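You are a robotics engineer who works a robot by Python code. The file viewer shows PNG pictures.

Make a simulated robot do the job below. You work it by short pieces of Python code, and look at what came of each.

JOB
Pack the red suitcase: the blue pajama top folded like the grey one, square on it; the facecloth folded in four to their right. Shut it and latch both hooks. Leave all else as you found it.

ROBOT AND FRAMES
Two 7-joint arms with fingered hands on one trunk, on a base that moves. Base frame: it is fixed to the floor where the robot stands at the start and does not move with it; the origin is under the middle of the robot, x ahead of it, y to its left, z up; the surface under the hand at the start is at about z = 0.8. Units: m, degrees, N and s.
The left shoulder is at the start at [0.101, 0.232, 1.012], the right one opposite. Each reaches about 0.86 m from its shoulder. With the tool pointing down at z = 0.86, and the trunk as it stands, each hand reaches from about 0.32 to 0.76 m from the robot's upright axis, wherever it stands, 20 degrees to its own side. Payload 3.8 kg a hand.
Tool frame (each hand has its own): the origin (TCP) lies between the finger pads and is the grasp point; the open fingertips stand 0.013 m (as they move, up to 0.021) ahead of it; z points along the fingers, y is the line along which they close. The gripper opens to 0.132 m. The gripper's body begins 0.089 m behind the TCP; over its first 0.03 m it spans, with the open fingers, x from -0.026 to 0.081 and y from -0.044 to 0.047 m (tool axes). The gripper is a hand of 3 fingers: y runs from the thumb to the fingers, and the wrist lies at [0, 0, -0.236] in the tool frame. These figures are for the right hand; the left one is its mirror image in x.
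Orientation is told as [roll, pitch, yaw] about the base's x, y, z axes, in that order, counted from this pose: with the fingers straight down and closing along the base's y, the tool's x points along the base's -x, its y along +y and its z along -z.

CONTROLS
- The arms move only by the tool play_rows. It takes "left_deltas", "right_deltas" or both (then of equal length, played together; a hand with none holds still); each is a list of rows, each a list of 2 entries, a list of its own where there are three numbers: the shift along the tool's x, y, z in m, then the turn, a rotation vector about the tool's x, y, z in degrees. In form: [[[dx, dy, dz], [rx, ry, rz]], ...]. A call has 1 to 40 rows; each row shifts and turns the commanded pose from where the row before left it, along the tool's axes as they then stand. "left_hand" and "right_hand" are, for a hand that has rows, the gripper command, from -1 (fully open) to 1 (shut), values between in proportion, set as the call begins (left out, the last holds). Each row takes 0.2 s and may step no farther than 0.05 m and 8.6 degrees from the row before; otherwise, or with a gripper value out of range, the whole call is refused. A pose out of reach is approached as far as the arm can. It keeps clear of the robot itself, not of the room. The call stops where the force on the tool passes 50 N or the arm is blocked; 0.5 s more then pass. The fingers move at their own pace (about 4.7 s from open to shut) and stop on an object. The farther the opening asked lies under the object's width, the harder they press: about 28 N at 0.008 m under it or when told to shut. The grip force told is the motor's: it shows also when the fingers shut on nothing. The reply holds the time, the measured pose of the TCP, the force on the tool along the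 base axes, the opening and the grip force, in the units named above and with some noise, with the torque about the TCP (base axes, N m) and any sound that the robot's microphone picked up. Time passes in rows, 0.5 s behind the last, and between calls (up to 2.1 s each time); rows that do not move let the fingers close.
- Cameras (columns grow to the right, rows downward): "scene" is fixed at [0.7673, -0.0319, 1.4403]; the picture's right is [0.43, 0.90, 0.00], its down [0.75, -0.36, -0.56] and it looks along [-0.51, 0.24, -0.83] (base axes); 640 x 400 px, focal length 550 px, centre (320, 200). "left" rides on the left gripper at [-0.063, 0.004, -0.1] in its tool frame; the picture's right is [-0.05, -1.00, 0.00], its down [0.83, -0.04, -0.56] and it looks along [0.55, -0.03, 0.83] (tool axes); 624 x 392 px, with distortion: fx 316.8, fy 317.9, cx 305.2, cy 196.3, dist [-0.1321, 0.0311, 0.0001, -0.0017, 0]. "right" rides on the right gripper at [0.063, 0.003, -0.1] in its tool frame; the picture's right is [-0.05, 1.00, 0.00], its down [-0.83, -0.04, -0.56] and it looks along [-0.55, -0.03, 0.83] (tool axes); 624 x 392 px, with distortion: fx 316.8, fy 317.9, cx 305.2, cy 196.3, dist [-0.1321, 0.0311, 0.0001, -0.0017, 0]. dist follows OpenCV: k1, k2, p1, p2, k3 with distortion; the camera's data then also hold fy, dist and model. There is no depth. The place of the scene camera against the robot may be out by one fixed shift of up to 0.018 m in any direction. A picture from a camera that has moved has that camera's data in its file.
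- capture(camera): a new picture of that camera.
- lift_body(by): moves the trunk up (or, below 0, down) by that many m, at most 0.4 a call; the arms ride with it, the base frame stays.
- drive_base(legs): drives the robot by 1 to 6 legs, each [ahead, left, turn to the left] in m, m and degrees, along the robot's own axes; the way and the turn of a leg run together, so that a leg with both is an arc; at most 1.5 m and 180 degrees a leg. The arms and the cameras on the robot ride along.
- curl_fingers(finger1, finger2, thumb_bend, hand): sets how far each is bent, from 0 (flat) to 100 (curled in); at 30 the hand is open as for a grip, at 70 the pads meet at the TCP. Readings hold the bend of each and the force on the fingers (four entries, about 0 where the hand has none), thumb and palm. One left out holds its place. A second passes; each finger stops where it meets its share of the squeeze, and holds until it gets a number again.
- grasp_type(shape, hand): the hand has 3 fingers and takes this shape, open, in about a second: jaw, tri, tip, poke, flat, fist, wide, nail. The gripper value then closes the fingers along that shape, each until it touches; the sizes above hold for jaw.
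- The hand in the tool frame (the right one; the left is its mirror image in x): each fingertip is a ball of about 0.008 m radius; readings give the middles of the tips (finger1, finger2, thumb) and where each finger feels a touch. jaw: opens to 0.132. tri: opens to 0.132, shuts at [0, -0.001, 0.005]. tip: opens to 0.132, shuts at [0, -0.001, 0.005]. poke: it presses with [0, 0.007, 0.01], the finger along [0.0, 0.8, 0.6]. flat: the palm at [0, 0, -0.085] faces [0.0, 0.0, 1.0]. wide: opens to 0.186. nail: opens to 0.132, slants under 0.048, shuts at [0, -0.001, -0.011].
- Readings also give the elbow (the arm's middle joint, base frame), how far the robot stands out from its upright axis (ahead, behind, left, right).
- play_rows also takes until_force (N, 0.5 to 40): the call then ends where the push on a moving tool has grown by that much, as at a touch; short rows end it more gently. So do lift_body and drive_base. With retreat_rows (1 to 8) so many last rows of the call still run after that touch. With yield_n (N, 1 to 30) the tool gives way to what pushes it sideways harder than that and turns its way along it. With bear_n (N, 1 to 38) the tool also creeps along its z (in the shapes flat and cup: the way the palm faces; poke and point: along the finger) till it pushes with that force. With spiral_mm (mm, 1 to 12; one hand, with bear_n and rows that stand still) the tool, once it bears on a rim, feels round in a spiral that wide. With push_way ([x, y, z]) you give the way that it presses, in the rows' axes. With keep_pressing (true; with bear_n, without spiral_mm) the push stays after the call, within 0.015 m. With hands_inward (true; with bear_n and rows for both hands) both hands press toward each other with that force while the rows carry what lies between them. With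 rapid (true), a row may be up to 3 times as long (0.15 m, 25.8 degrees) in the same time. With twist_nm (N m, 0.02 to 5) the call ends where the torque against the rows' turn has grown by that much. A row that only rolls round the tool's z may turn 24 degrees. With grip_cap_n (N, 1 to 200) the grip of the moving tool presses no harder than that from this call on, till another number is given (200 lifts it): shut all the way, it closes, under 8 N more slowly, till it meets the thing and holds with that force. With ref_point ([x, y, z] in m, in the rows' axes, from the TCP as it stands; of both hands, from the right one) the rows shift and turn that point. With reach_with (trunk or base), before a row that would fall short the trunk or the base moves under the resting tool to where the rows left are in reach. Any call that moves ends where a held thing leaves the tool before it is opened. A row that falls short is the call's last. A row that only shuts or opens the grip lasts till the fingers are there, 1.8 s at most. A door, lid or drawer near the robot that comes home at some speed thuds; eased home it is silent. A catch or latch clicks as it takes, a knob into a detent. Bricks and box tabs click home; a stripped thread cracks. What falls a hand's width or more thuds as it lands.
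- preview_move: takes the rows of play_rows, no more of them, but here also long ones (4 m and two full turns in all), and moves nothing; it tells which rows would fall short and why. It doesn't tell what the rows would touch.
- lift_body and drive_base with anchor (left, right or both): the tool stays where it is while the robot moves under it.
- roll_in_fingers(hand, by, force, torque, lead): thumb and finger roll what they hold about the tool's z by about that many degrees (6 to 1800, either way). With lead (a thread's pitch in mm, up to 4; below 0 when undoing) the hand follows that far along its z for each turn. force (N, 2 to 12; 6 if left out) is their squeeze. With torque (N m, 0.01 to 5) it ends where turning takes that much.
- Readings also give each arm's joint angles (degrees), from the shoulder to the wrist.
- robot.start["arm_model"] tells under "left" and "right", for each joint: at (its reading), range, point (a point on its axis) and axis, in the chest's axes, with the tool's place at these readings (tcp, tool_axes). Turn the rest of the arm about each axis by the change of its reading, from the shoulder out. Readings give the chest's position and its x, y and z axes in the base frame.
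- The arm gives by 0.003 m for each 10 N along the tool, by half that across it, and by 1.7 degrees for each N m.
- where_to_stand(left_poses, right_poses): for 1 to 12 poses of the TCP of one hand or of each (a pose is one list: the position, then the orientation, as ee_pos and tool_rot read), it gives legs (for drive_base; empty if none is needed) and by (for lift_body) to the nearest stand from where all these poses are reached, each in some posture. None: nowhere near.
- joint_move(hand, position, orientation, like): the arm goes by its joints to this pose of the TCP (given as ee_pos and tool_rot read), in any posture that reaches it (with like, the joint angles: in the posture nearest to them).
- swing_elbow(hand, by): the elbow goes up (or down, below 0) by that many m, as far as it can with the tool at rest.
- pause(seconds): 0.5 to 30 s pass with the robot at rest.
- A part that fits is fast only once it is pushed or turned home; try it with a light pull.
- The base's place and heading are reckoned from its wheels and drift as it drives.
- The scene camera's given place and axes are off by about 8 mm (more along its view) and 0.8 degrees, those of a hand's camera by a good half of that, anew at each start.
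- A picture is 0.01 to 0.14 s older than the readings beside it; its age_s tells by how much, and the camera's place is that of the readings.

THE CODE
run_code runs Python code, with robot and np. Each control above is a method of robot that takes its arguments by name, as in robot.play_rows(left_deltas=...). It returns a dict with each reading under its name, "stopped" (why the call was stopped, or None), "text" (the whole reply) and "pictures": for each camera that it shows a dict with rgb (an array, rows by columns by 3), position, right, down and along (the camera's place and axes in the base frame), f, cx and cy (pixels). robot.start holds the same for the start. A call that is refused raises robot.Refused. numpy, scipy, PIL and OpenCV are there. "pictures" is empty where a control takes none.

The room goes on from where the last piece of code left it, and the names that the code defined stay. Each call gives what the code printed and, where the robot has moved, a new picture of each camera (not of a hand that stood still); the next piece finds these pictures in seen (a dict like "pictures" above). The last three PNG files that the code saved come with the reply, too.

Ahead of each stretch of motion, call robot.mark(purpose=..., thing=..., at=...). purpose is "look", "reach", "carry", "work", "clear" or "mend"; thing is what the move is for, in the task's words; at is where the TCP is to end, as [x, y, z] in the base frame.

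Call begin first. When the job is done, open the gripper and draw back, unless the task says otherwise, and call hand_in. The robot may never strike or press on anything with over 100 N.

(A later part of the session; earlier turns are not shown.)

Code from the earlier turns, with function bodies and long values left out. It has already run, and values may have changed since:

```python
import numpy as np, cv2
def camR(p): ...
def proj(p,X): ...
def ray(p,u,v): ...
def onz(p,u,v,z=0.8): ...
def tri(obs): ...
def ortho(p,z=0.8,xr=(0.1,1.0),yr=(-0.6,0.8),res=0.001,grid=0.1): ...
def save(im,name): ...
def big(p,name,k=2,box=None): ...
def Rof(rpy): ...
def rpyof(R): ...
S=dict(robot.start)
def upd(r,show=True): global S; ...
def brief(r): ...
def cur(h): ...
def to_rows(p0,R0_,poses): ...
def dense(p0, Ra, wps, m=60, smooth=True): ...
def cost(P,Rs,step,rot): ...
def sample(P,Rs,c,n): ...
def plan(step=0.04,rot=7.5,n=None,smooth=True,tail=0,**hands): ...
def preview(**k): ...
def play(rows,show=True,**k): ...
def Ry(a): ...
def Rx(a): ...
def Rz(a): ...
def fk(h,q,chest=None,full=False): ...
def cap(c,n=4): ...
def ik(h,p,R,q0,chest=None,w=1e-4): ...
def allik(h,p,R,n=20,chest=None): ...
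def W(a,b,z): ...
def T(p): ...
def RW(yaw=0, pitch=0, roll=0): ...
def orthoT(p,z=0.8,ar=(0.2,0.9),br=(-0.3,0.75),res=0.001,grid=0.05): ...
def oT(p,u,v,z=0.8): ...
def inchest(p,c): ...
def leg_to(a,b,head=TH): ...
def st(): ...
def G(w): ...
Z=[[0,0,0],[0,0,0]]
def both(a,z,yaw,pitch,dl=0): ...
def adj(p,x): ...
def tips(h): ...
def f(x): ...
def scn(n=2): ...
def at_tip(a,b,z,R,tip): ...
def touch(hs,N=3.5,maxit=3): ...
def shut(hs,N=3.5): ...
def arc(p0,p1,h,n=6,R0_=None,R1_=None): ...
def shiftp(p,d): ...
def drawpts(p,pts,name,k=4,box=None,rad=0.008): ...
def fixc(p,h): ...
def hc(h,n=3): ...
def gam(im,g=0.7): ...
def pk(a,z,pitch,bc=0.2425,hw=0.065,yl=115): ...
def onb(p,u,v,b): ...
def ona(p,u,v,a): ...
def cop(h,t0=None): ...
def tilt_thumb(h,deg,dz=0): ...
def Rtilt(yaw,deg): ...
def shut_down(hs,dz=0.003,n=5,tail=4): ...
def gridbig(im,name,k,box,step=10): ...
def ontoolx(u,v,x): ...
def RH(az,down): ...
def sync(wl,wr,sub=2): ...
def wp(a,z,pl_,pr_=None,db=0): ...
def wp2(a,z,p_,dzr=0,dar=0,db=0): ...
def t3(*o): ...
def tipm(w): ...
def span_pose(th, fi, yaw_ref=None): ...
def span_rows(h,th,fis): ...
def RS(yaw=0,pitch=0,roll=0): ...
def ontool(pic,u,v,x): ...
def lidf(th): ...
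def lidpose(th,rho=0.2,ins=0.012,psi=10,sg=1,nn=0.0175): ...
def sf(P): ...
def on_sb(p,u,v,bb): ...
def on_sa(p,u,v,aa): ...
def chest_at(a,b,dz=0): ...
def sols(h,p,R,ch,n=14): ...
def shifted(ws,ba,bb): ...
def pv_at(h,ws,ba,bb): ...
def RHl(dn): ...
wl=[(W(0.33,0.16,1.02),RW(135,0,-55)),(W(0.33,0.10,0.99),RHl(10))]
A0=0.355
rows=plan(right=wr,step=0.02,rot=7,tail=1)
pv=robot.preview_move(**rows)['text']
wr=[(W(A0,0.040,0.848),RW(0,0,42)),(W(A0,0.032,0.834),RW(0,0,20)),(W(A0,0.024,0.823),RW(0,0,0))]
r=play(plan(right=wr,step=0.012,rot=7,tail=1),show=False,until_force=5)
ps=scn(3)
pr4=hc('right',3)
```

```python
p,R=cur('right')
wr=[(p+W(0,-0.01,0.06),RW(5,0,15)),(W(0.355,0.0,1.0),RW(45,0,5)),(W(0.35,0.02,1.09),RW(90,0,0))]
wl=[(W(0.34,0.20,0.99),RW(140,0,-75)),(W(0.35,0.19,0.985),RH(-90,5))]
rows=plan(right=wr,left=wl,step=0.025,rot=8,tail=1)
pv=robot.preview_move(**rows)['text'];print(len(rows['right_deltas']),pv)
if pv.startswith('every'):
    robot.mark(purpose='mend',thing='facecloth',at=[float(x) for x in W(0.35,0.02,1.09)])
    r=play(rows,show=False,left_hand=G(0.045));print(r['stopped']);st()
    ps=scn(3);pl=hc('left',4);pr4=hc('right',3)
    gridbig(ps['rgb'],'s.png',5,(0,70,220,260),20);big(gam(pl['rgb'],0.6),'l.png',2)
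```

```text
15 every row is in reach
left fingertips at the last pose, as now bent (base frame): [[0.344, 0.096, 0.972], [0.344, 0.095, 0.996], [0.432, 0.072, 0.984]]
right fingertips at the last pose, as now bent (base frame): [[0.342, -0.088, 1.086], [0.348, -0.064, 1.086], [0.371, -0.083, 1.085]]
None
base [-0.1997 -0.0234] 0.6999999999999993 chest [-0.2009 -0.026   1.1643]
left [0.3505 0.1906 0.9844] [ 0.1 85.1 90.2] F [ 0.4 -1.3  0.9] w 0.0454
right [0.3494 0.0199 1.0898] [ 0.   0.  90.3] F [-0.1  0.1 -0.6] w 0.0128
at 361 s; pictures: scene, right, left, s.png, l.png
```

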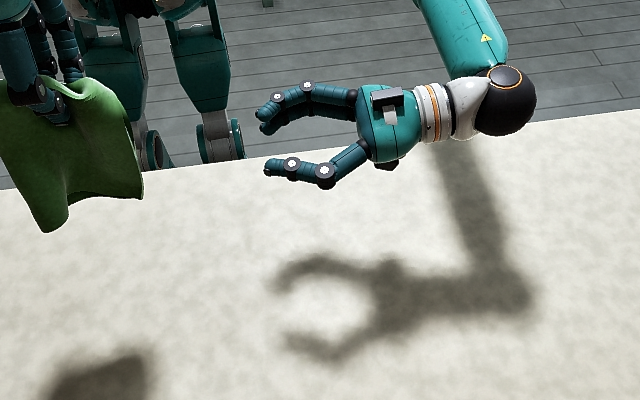

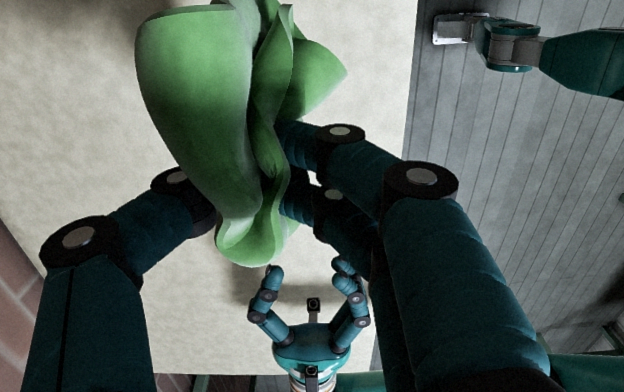

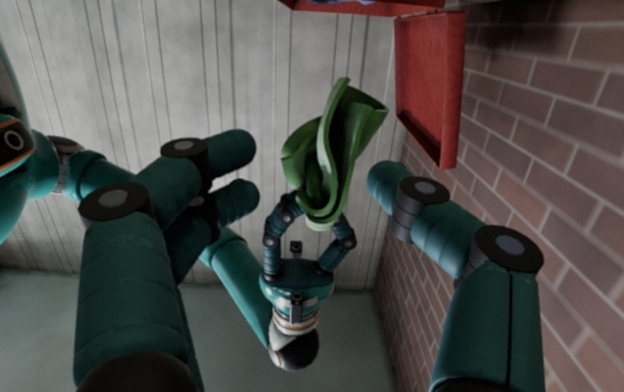

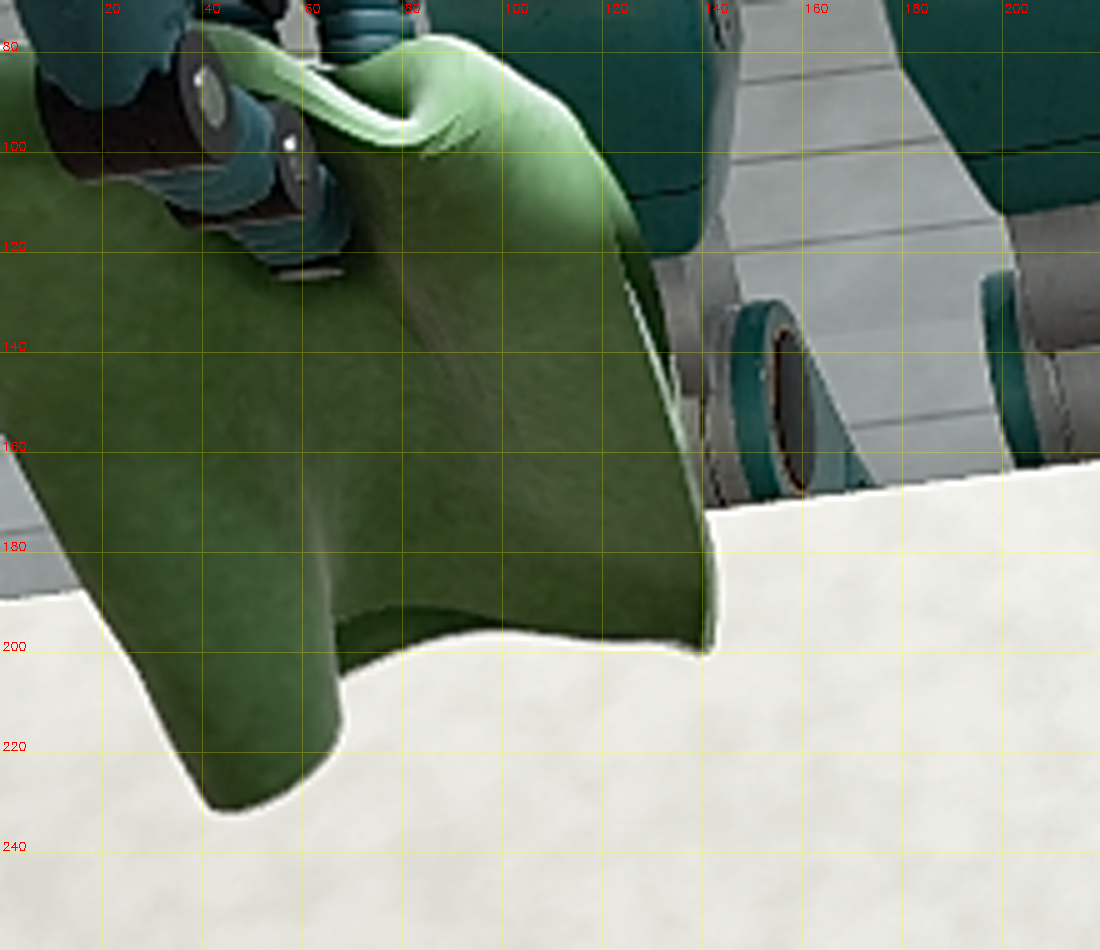

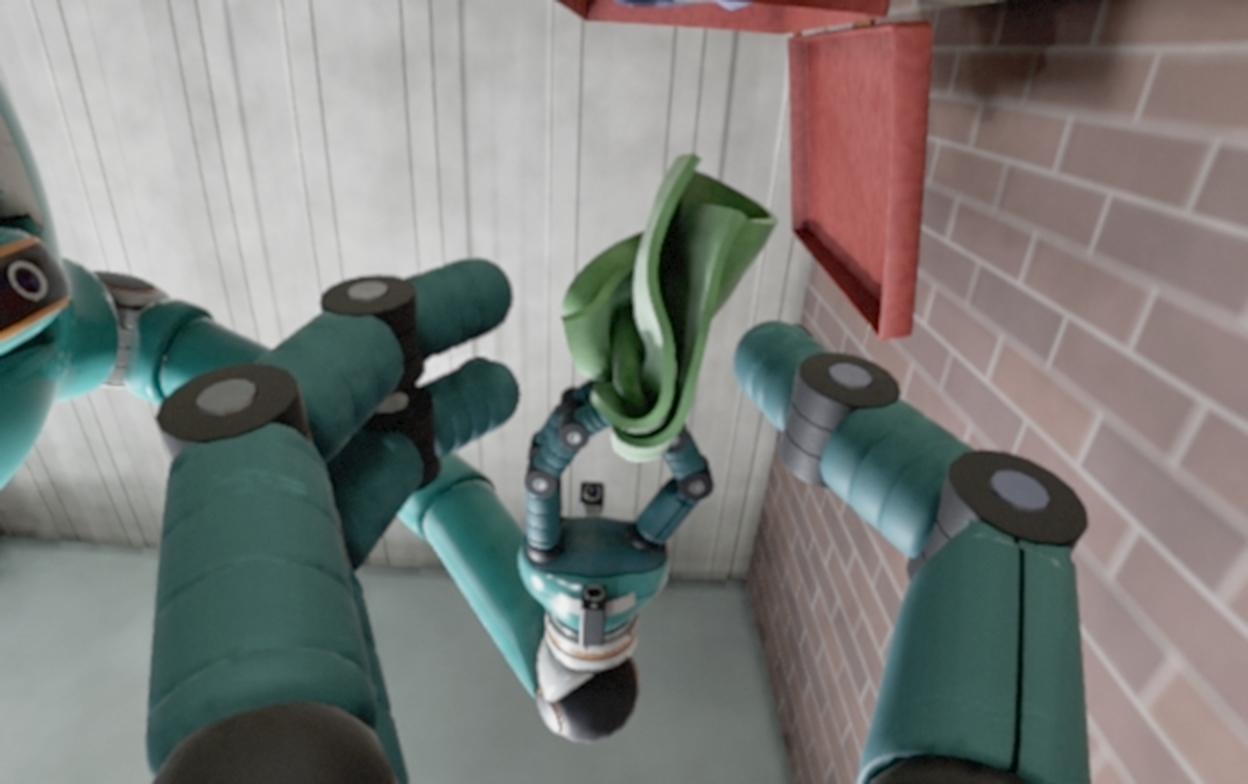

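```python
gridbig(pl['rgb'],'l.png',6,(270,65,400,240),10)
print('outer',t3((ps,141.5,200),(pl,387,109.5)))
print('outer edge',t3((ps,131,140),(pl,352,165)))
for b_ in(0.05,0.06,0.07,0.08): print(b_,np.round(onb(pl,346,78,b_),4),np.round(onb(pl,325,120,b_),4),np.round(proj(ps,W(*onb(pl,346,78,b_))),1))
```

```text
outer (array([0.4108, 0.0602, 0.9822]), array([0.0016, 0.0016]))
outer edge (array([0.3846, 0.0645, 1.0306]), array([0.0039, 0.0039]))
0.05 [0.3775 0.05   0.9638] [0.3643 0.05   0.9968] [136.7 183.3]
0.06 [0.3761 0.06   0.9625] [0.3634 0.06   0.9941] [147.1 181.6]
0.07 [0.3747 0.07   0.9611] [0.3626 0.07   0.9915] [157.3 179.9]
0.08 [0.3733 0.08   0.9598] [0.3617 0.08   0.9888] [167.4 178.3]
at 361 s; pictures: l.png
```

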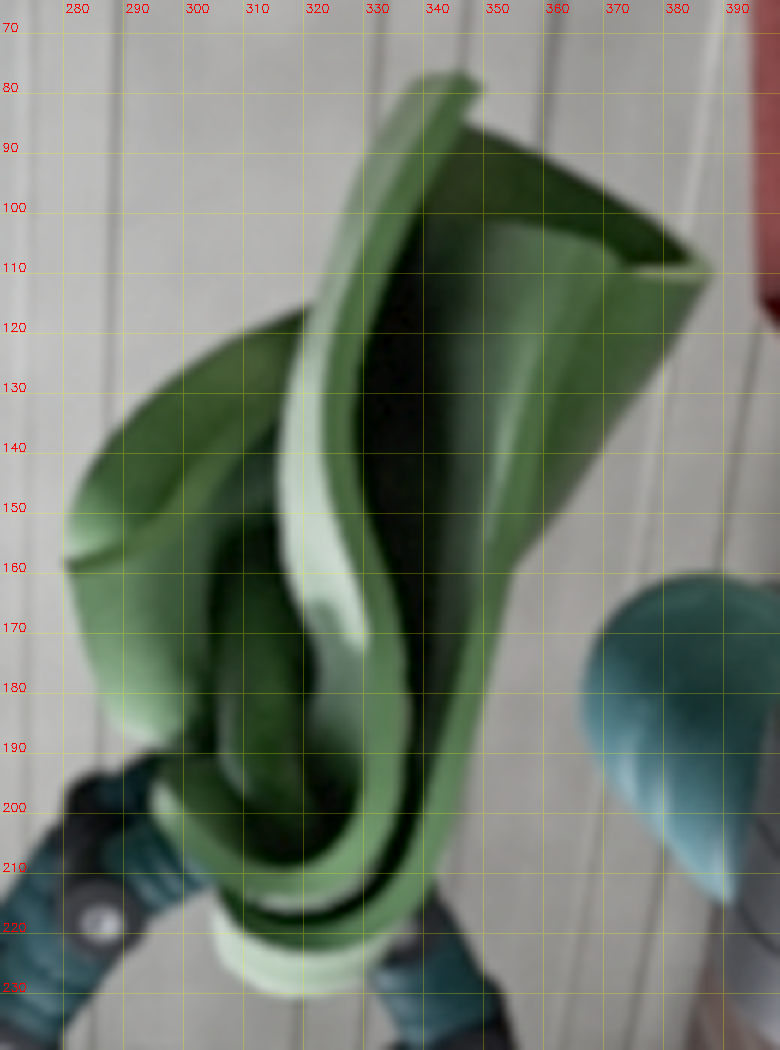

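```python
Rg=RH(-90,-8)
rows=plan(left=[(W(0.366,0.12,0.975),RH(-90,-4)),(W(0.369,0.075,0.974),Rg)],step=0.025,tail=2)
robot.mark(purpose='mend',thing='facecloth',at=[float(x) for x in W(0.37,0.036,0.979)])
r=play(rows,show=False,left_hand=G(0.024));print(r['stopped']);st()
pl2=hc('left',4);ps=scn(2)
gridbig(pl2['rgb'],'l.png',4,(200,40,430,280),20);gridbig(ps['rgb'],'s.png',6,(80,110,240,230),20)
```

```text
None
base [-0.1997 -0.0234] 0.6999999999999993 chest [-0.2009 -0.0262  1.1643]
left [0.3684 0.0744 0.9739] [-179.7   82.   -90. ] F [ 0.6 -0.9  1.1] w 0.0243
right [0.3493 0.0198 1.0895] [ 0.   0.  90.1] F [-0.1  0.2 -0.8] w 0.0128
at 363 s; pictures: scene, left, l.png, s.png
```

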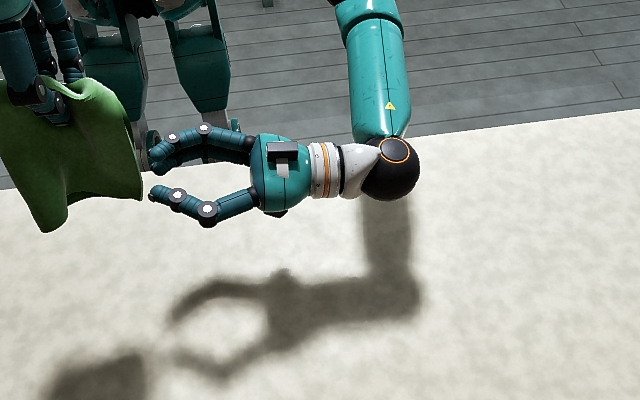

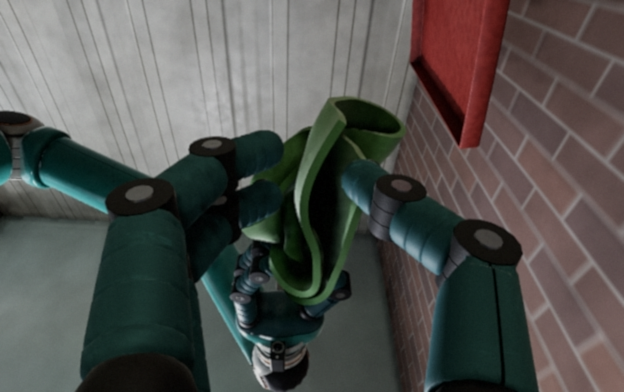

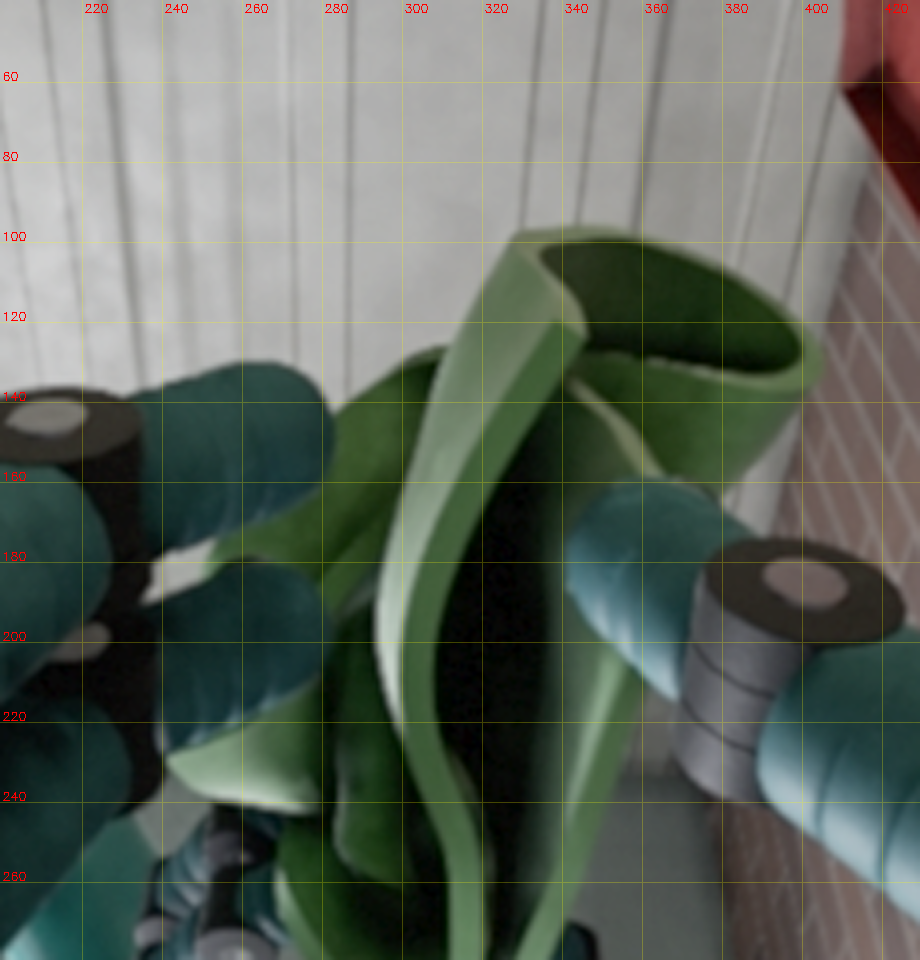

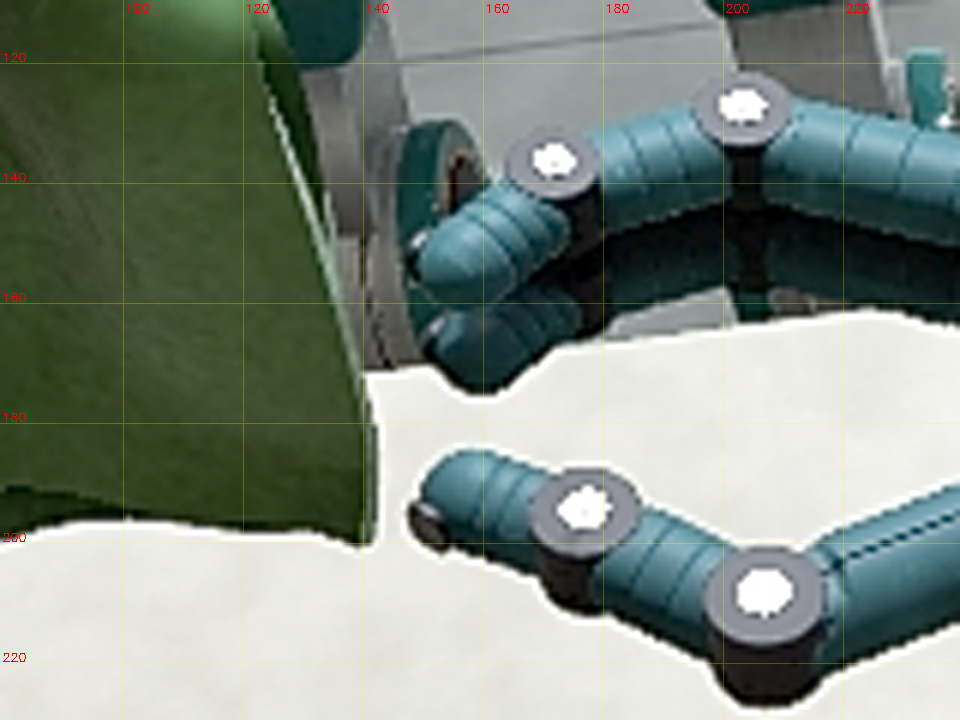

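```python
print('inner corner',t3((pl,346.5,78.5),(pl2,342,122)))
print('loop end',t3((pl,387,109.5),(pl2,404,131)))
print('loop end scene',t3((pl2,404,131),(ps,42,232)),t3((pl,387,109.5),(ps,42,232)))
o=T(ps['position']);d=T(ray(ps,141.5,200))
for z in(0.95,0.96,0.97,0.98,0.99):
    X=o+d*(z-o[2])/d[2];print(np.round(X,4),np.round(proj(pl,W(*X)),1),np.round(proj(pl2,W(*X)),1))
for b_ in(0.045,0.055,0.065): print(b_,[np.round(onb(pl2,u,v,b_),4) for u,v in[(342,122),(313,170),(304,205),(315,255)]])
```

```text
inner corner (array([0.38  , 0.0393, 0.9656]), array([0.0006, 0.0006]))
loop end (array([ 0.4317, -0.0194,  1.0007]), array([0.0001, 0.0001]))
loop end scene (array([ 0.4377, -0.0227,  0.9991]), array([0.0059, 0.0059])) (array([ 0.4376, -0.0236,  0.9984]), array([0.0056, 0.0056]))
[0.389  0.0512 0.95  ] [363.7  60.1] [370.9 102.3]
[0.3964 0.0541 0.96  ] [372.6  75.4] [385.7 129.9]
[0.4038 0.0571 0.97  ] [381.3  90.5] [399.4 155.8]
[0.4112 0.06   0.98  ] [389.8 105.5] [411.8 180. ]
[0.4185 0.063  0.99  ] [398.1 120.3] [423.2 202.4]
0.045 [array([0.3798, 0.045 , 0.9626]), array([0.3691, 0.045 , 0.9886]), array([0.3659, 0.045 , 1.0116]), array([0.3747, 0.045 , 1.0531])]
0.055 [array([0.3783, 0.055 , 0.9572]), array([0.3686, 0.055 , 0.9811]), array([0.3656, 0.055 , 1.0022]), array([0.3736, 0.055 , 1.0402])]
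0.065 [array([0.3769, 0.065 , 0.9519]), array([0.368 , 0.065 , 0.9736]), array([0.3653, 0.065 , 0.9928]), array([0.3726, 0.065 , 1.0274])]
at 363 s; pictures: none, as the robot has not moved
```

```python
for t in tips('left'): print(np.round(T(t),4),np.round(proj(ps,t),1))
print('thumb seen (157.5,191.5); upper finger (157,152); lower (159,168)')
print('outer corner',t3((pl,372,107),(pl2,372,170)),t3((pl,372,107),(ps,141.5,200)))
```

```text
[0.3481 0.0673 0.9625] [154.4 159.4]
[0.349  0.0707 0.9869] [151.5 144.6]
[0.3888 0.0704 0.9747] [154.1 183.1]
thumb seen (157.5,191.5); upper finger (157,152); lower (159,168)
outer corner (array([0.3985, 0.0479, 0.9848]), array([0.0021, 0.0021])) (array([0.403 , 0.0583, 0.9789]), array([0.0059, 0.0059]))
at 363 s; pictures: none, as the robot has not moved
```

```python
_scn0=scn if '_scn0' not in globals() else _scn0
SH=W(-0.009,-0.002,0)
def scn(n=2):
    p=dict(_scn0(n));p['position']=p['position']+SH;return p
ps=scn(1);print([np.round(proj(ps,t),1) for t in tips('left')])
rows=plan(left=[(W(0.365,0.055,0.977),Rg),(W(0.365,0.029,0.980),Rg)],step=0.012,tail=1)
r=play(rows,show=False);print(r['stopped']);st()
pl2=hc('left',4);ps=scn(2)
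gridbig(pl2['rgb'],'l.png',4,(200,60,430,300),20);gridbig(ps['rgb'],'s.png',6,(60,110,220,230),20)
```

```text
[array([156.3, 165.8]), array([153.4, 151.1]), array([156.1, 190.2])]
None
base [-0.1997 -0.0234] 0.6999999999999993 chest [-0.2009 -0.0261  1.1643]
left [0.3652 0.0299 0.9801] [-179.9   82.   -89.6] F [ 0.9 -1.2  0.9] w 0.0248
right [0.3493 0.0198 1.0894] [ 0.   0.  90.1] F [-0.2  0.2 -0.7] w 0.0128
at 364 s; pictures: scene, left, l.png, s.png
```

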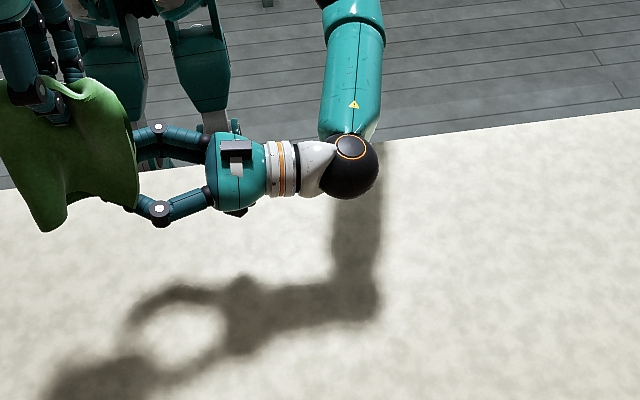

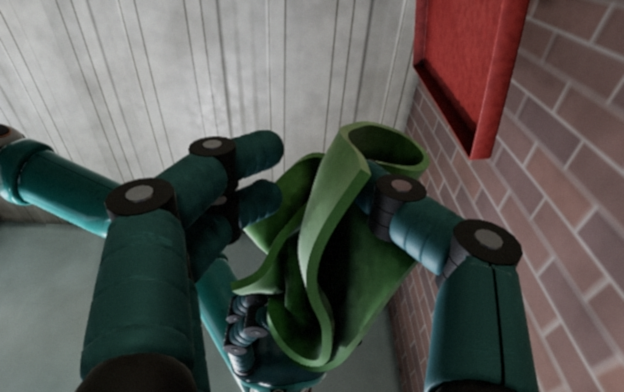

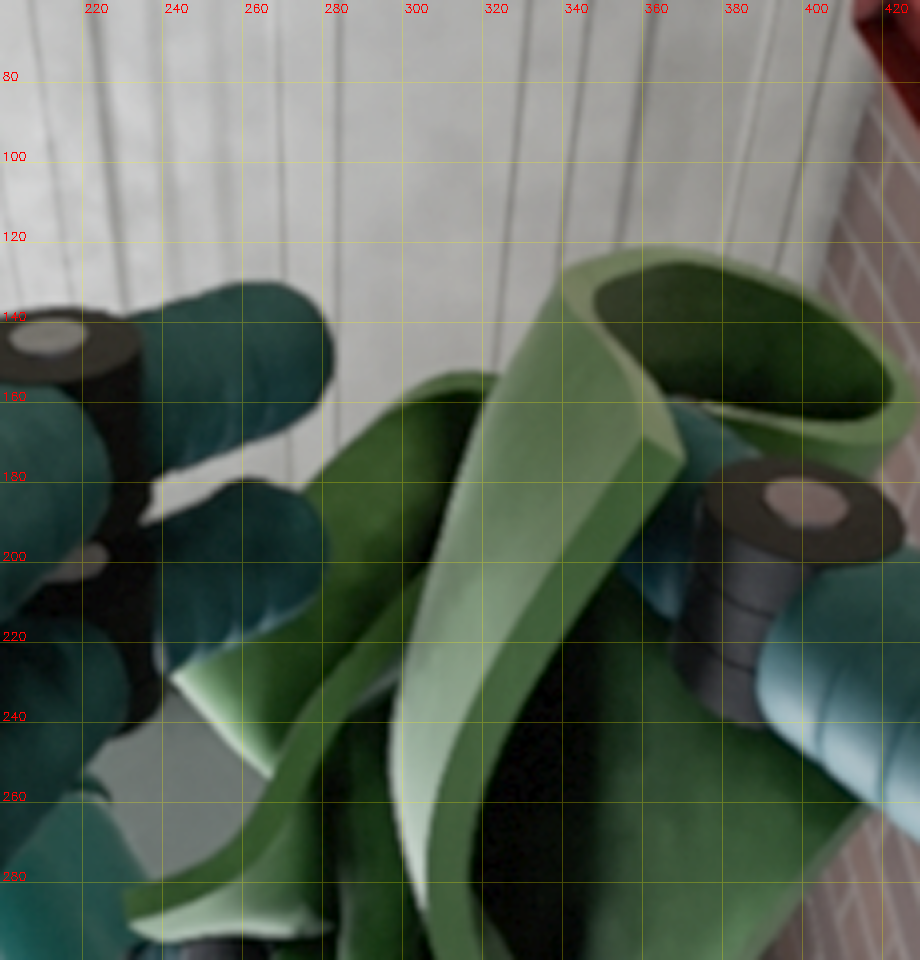

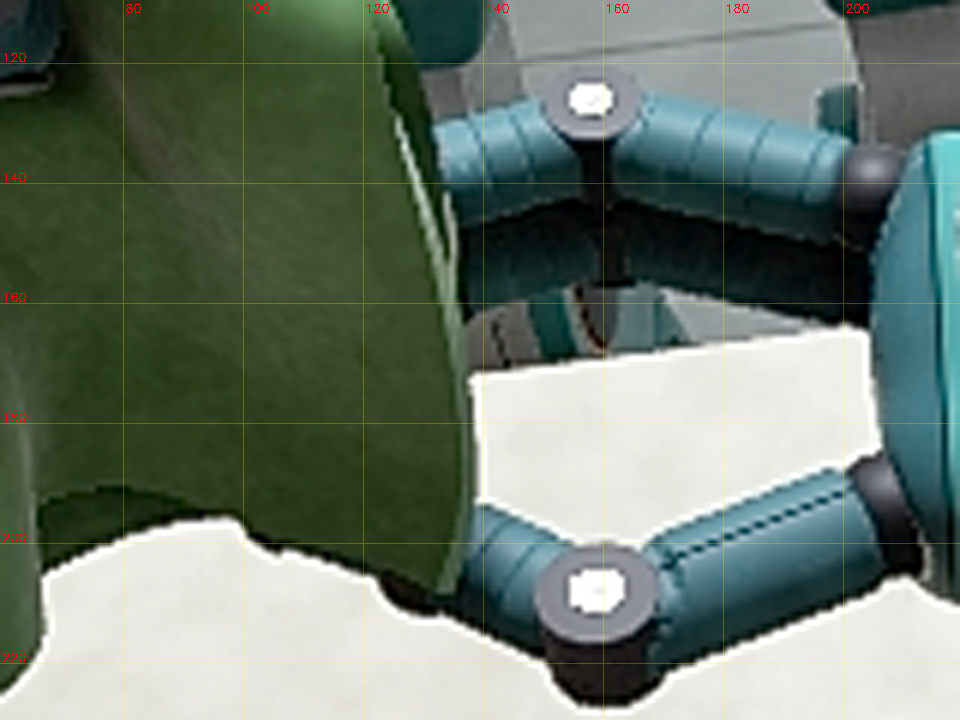

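```python
print(np.round(proj(pl2,W(0.380,0.0393,0.9656)),1),t3((pl,346.5,78.5),(pl2,365,172)))
p,R=cur('left')
r=play(plan(left=[(p+W(0.006,-0.001,0.001),R)],n=3,tail=3),show=False,left_hand=1,grip_cap_n=14);print(r['stopped']);st();print(S['left_fingertips'],S['left_gripper_force'])
pl2=hc('left',4);gridbig(pl2['rgb'],'l.png',4,(200,60,430,300),20)
```

```text
[363.9 172.9] (array([0.3799, 0.039 , 0.9655]), array([0.0005, 0.0005]))
None
base [-0.1997 -0.0234] 0.6999999999999993 chest [-0.2009 -0.0262  1.1643]
left [0.3716 0.0286 0.9812] [-179.7   82.   -89.4] F [ 0.4 -1.2  1. ] w 0.0
right [0.3493 0.0197 1.0894] [ 0.   0.  90.1] F [ 0.   0.2 -0.8] w 0.0128
[[-0.0121, 0.005, 0.0064], [0.0117, 0.0053, 0.0068], [0.0007, -0.0096, 0.0058]] 13.9
at 367 s; pictures: scene, left, l.png
```

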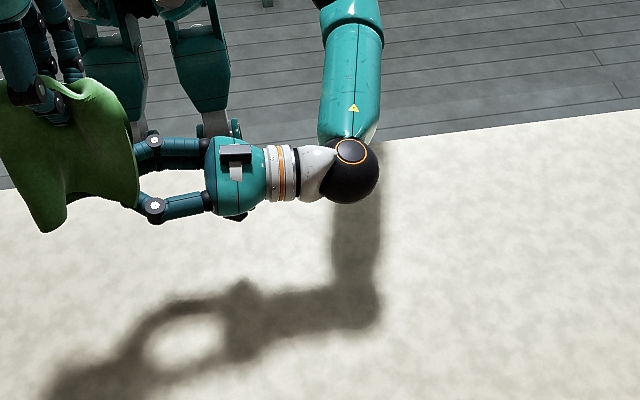

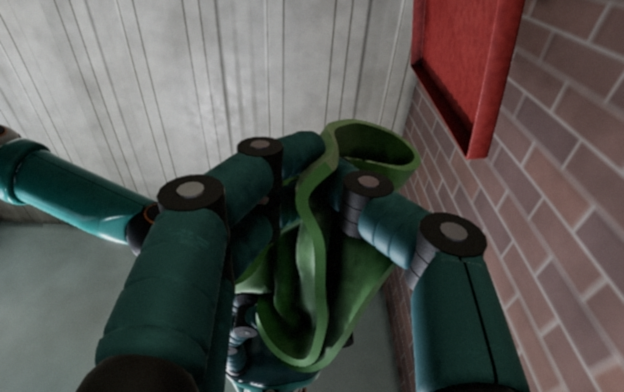

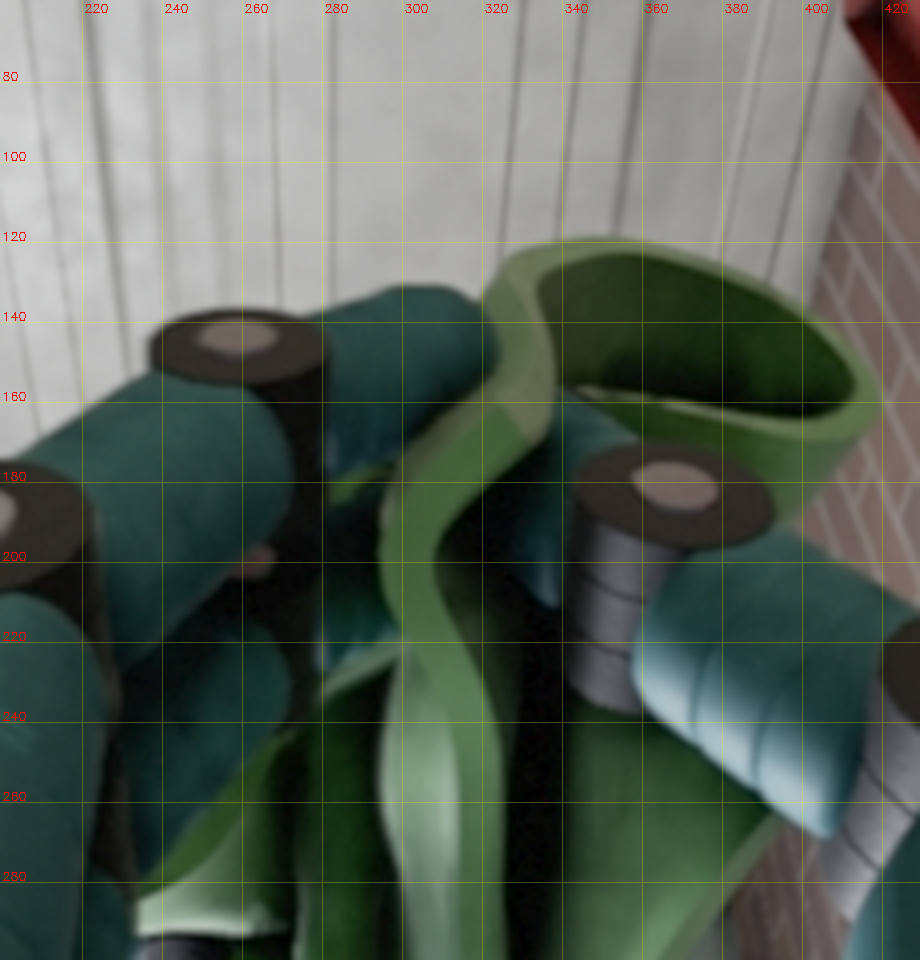

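```python
robot.mark(purpose='mend',thing='facecloth',at=[float(x) for x in W(0.39,0.08,1.18)])
pL,RL=cur('left');pR,RR=cur('right')
r=play(plan(left=[(pL+W(0,0.003,0.05),RH(-90,0))],right=[(pR+W(0,0,0.055),RR)],n=3,tail=0),show=False)
r=play({'right_deltas':[Z]*4},show=False,right_hand=G(0.055));print(r['stopped'],S['right_width'])
wl=[(W(0.38,0.07,1.09),RH(-90,20)),(W(0.39,0.08,1.18),RH(-90,45))]
wr=[(W(0.35,-0.03,1.18),RW(90,0,15)),(W(0.37,-0.13,1.12),RW(90,0,50)),(W(0.39,-0.12,1.0),RW(90,0,80))]
rows=plan(left=wl,right=wr,step=0.03,rot=7.5,tail=2)
pv=robot.preview_move(**rows)['text'];print(len(rows['right_deltas']),pv)
if pv.startswith('every'):
    r=play(rows,show=False);print(r['stopped']);st()
    ps=scn(3);pr4=hc('right',4)
    gridbig(ps['rgb'],'s.png',3.5,(0,0,300,300),20);big(gam(pr4['rgb'],0.6),'r.png',2)
```

```text
None 0.0556
13 every row is in reach
left fingertips at the last pose, as now bent (base frame): [[0.396, -0.024, 1.167], [0.39, -0.041, 1.183], [0.405, -0.035, 1.176]]
right fingertips at the last pose, as now bent (base frame): [[0.309, -0.208, 0.987], [0.311, -0.204, 1.011], [0.379, -0.227, 0.999]]
None
base [-0.1997 -0.0234] 0.6999999999999993 chest [-0.2008 -0.0263  1.1643]
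left [0.3906 0.0798 1.1796] [ 0.1 44.7 90.2] F [ 0.1 -0.9  0. ] w 0.0
right [ 0.3894 -0.1194  0.9992] [ -0.9 -80.1  90.9] F [ 0.2 -0.3 -0.7] w 0.0556
at 374 s; pictures: scene, right, left, s.png, r.png
```

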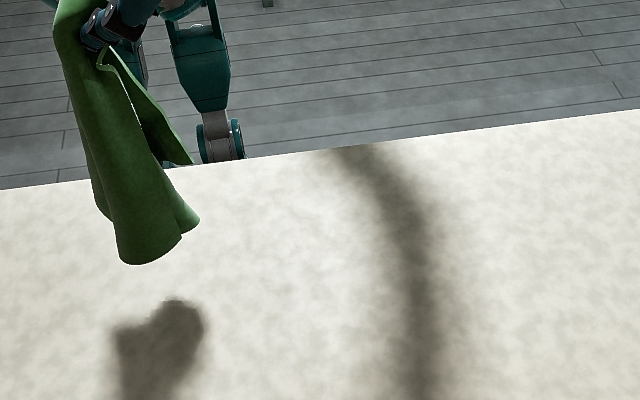

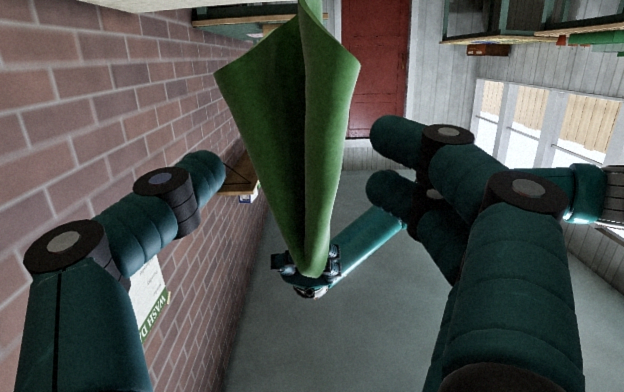

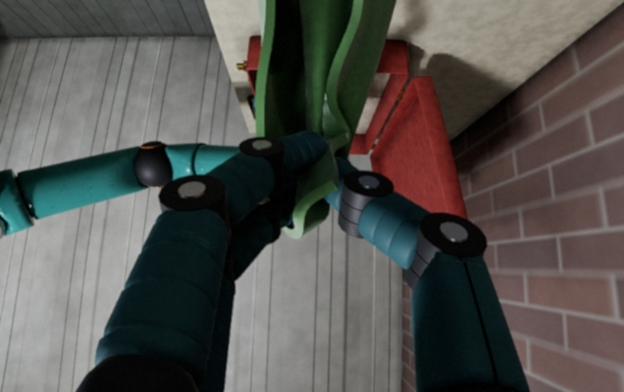

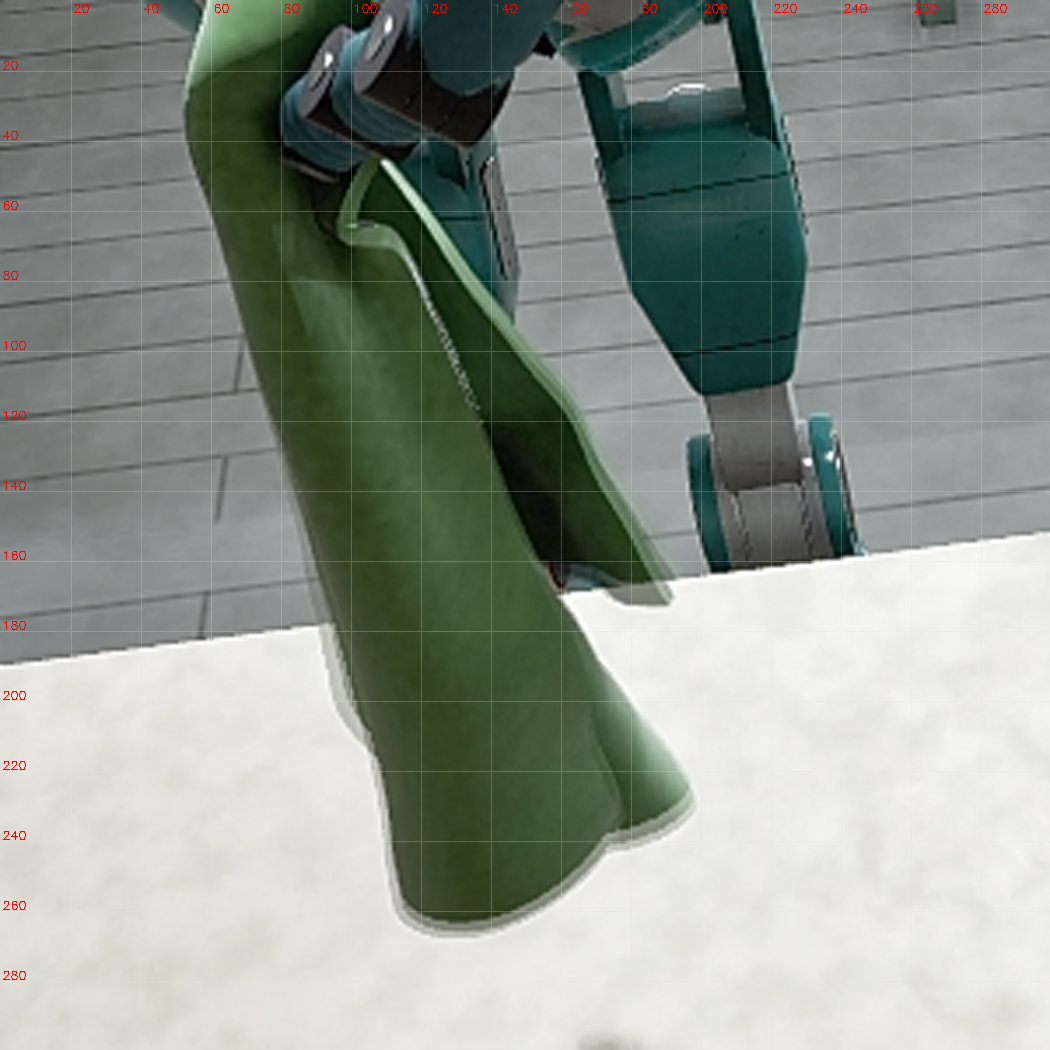

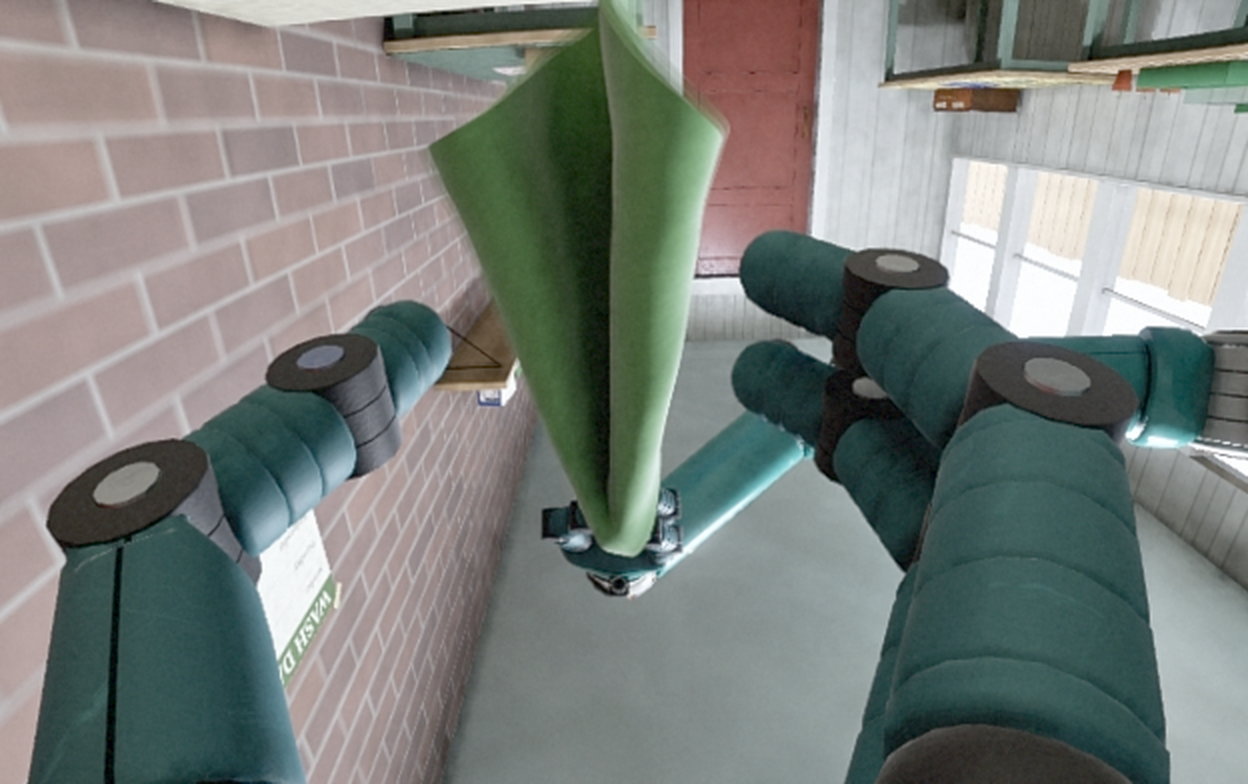

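```python
ps=scn(1);pr4=hc('right',1)
print('near corner guess',[np.round(ona(ps,191,171,a_),3) for a_ in(0.33,0.35,0.37)])
for opt,wl in[('ccw',[(W(0.36,0.085,1.165),RW(110,0,-22)),(W(0.335,0.09,1.155),RW(150,0,-5)),(W(0.335,0.09,1.155),RW(195,0,0))]),('cw',[(W(0.36,0.085,1.165),RW(60,0,-25)),(W(0.335,0.09,1.155),RW(-10,0,-12)),(W(0.335,0.09,1.155),RW(-80,0,-15))])]:
    rows=plan(left=wl,step=0.03,rot=8,tail=2);print(opt,len(rows['left_deltas']),robot.preview_move(**rows)['text'].split('\n')[0])
```

```text
near corner guess [array([0.33 , 0.096, 0.923]), array([0.35 , 0.1  , 0.948]), array([0.37 , 0.105, 0.973])]
ccw 17 every row is in reach
cw 25 every row is in reach
at 377 s; pictures: scene
```

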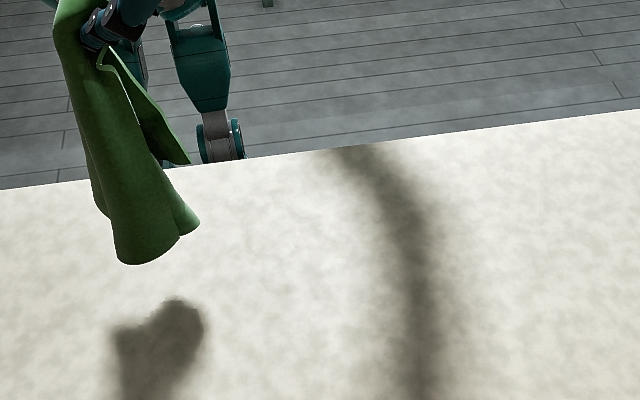

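```python
wl=[(W(0.36,0.085,1.165),RW(90,0,-22)),(W(0.335,0.09,1.155),RW(90,0,12))]
wr=[(W(0.335,-0.10,0.95),RW(90,0,80))]
rows=plan(left=wl,right=wr,step=0.03,rot=7,tail=3)
pv=robot.preview_move(**rows)['text'];print(pv.split('\n')[0])
if pv.startswith('every'):
    r=play(rows,show=False,right_hand=G(0.04));print(r['stopped']);st()
    ps=scn(1);pr4=hc('right',1)
    gridbig(ps['rgb'],'s.png',3.5,(0,0,300,300),20);big(gam(pr4['rgb'],0.6),'r.png',2)
```

```text
every row is in reach
None
base [-0.1997 -0.0234] 0.6999999999999993 chest [-0.2009 -0.0263  1.1643]
left [0.3352 0.0891 1.1554] [ -0.1 -11.7  89.9] F [-0.1 -0.  -0.1] w 0.0
right [ 0.3353 -0.0996  0.9505] [  2.2 -80.1  87.7] F [-0.3  0.  -0.7] w 0.0403
at 380 s; pictures: scene, right, left, s.png, r.png
```

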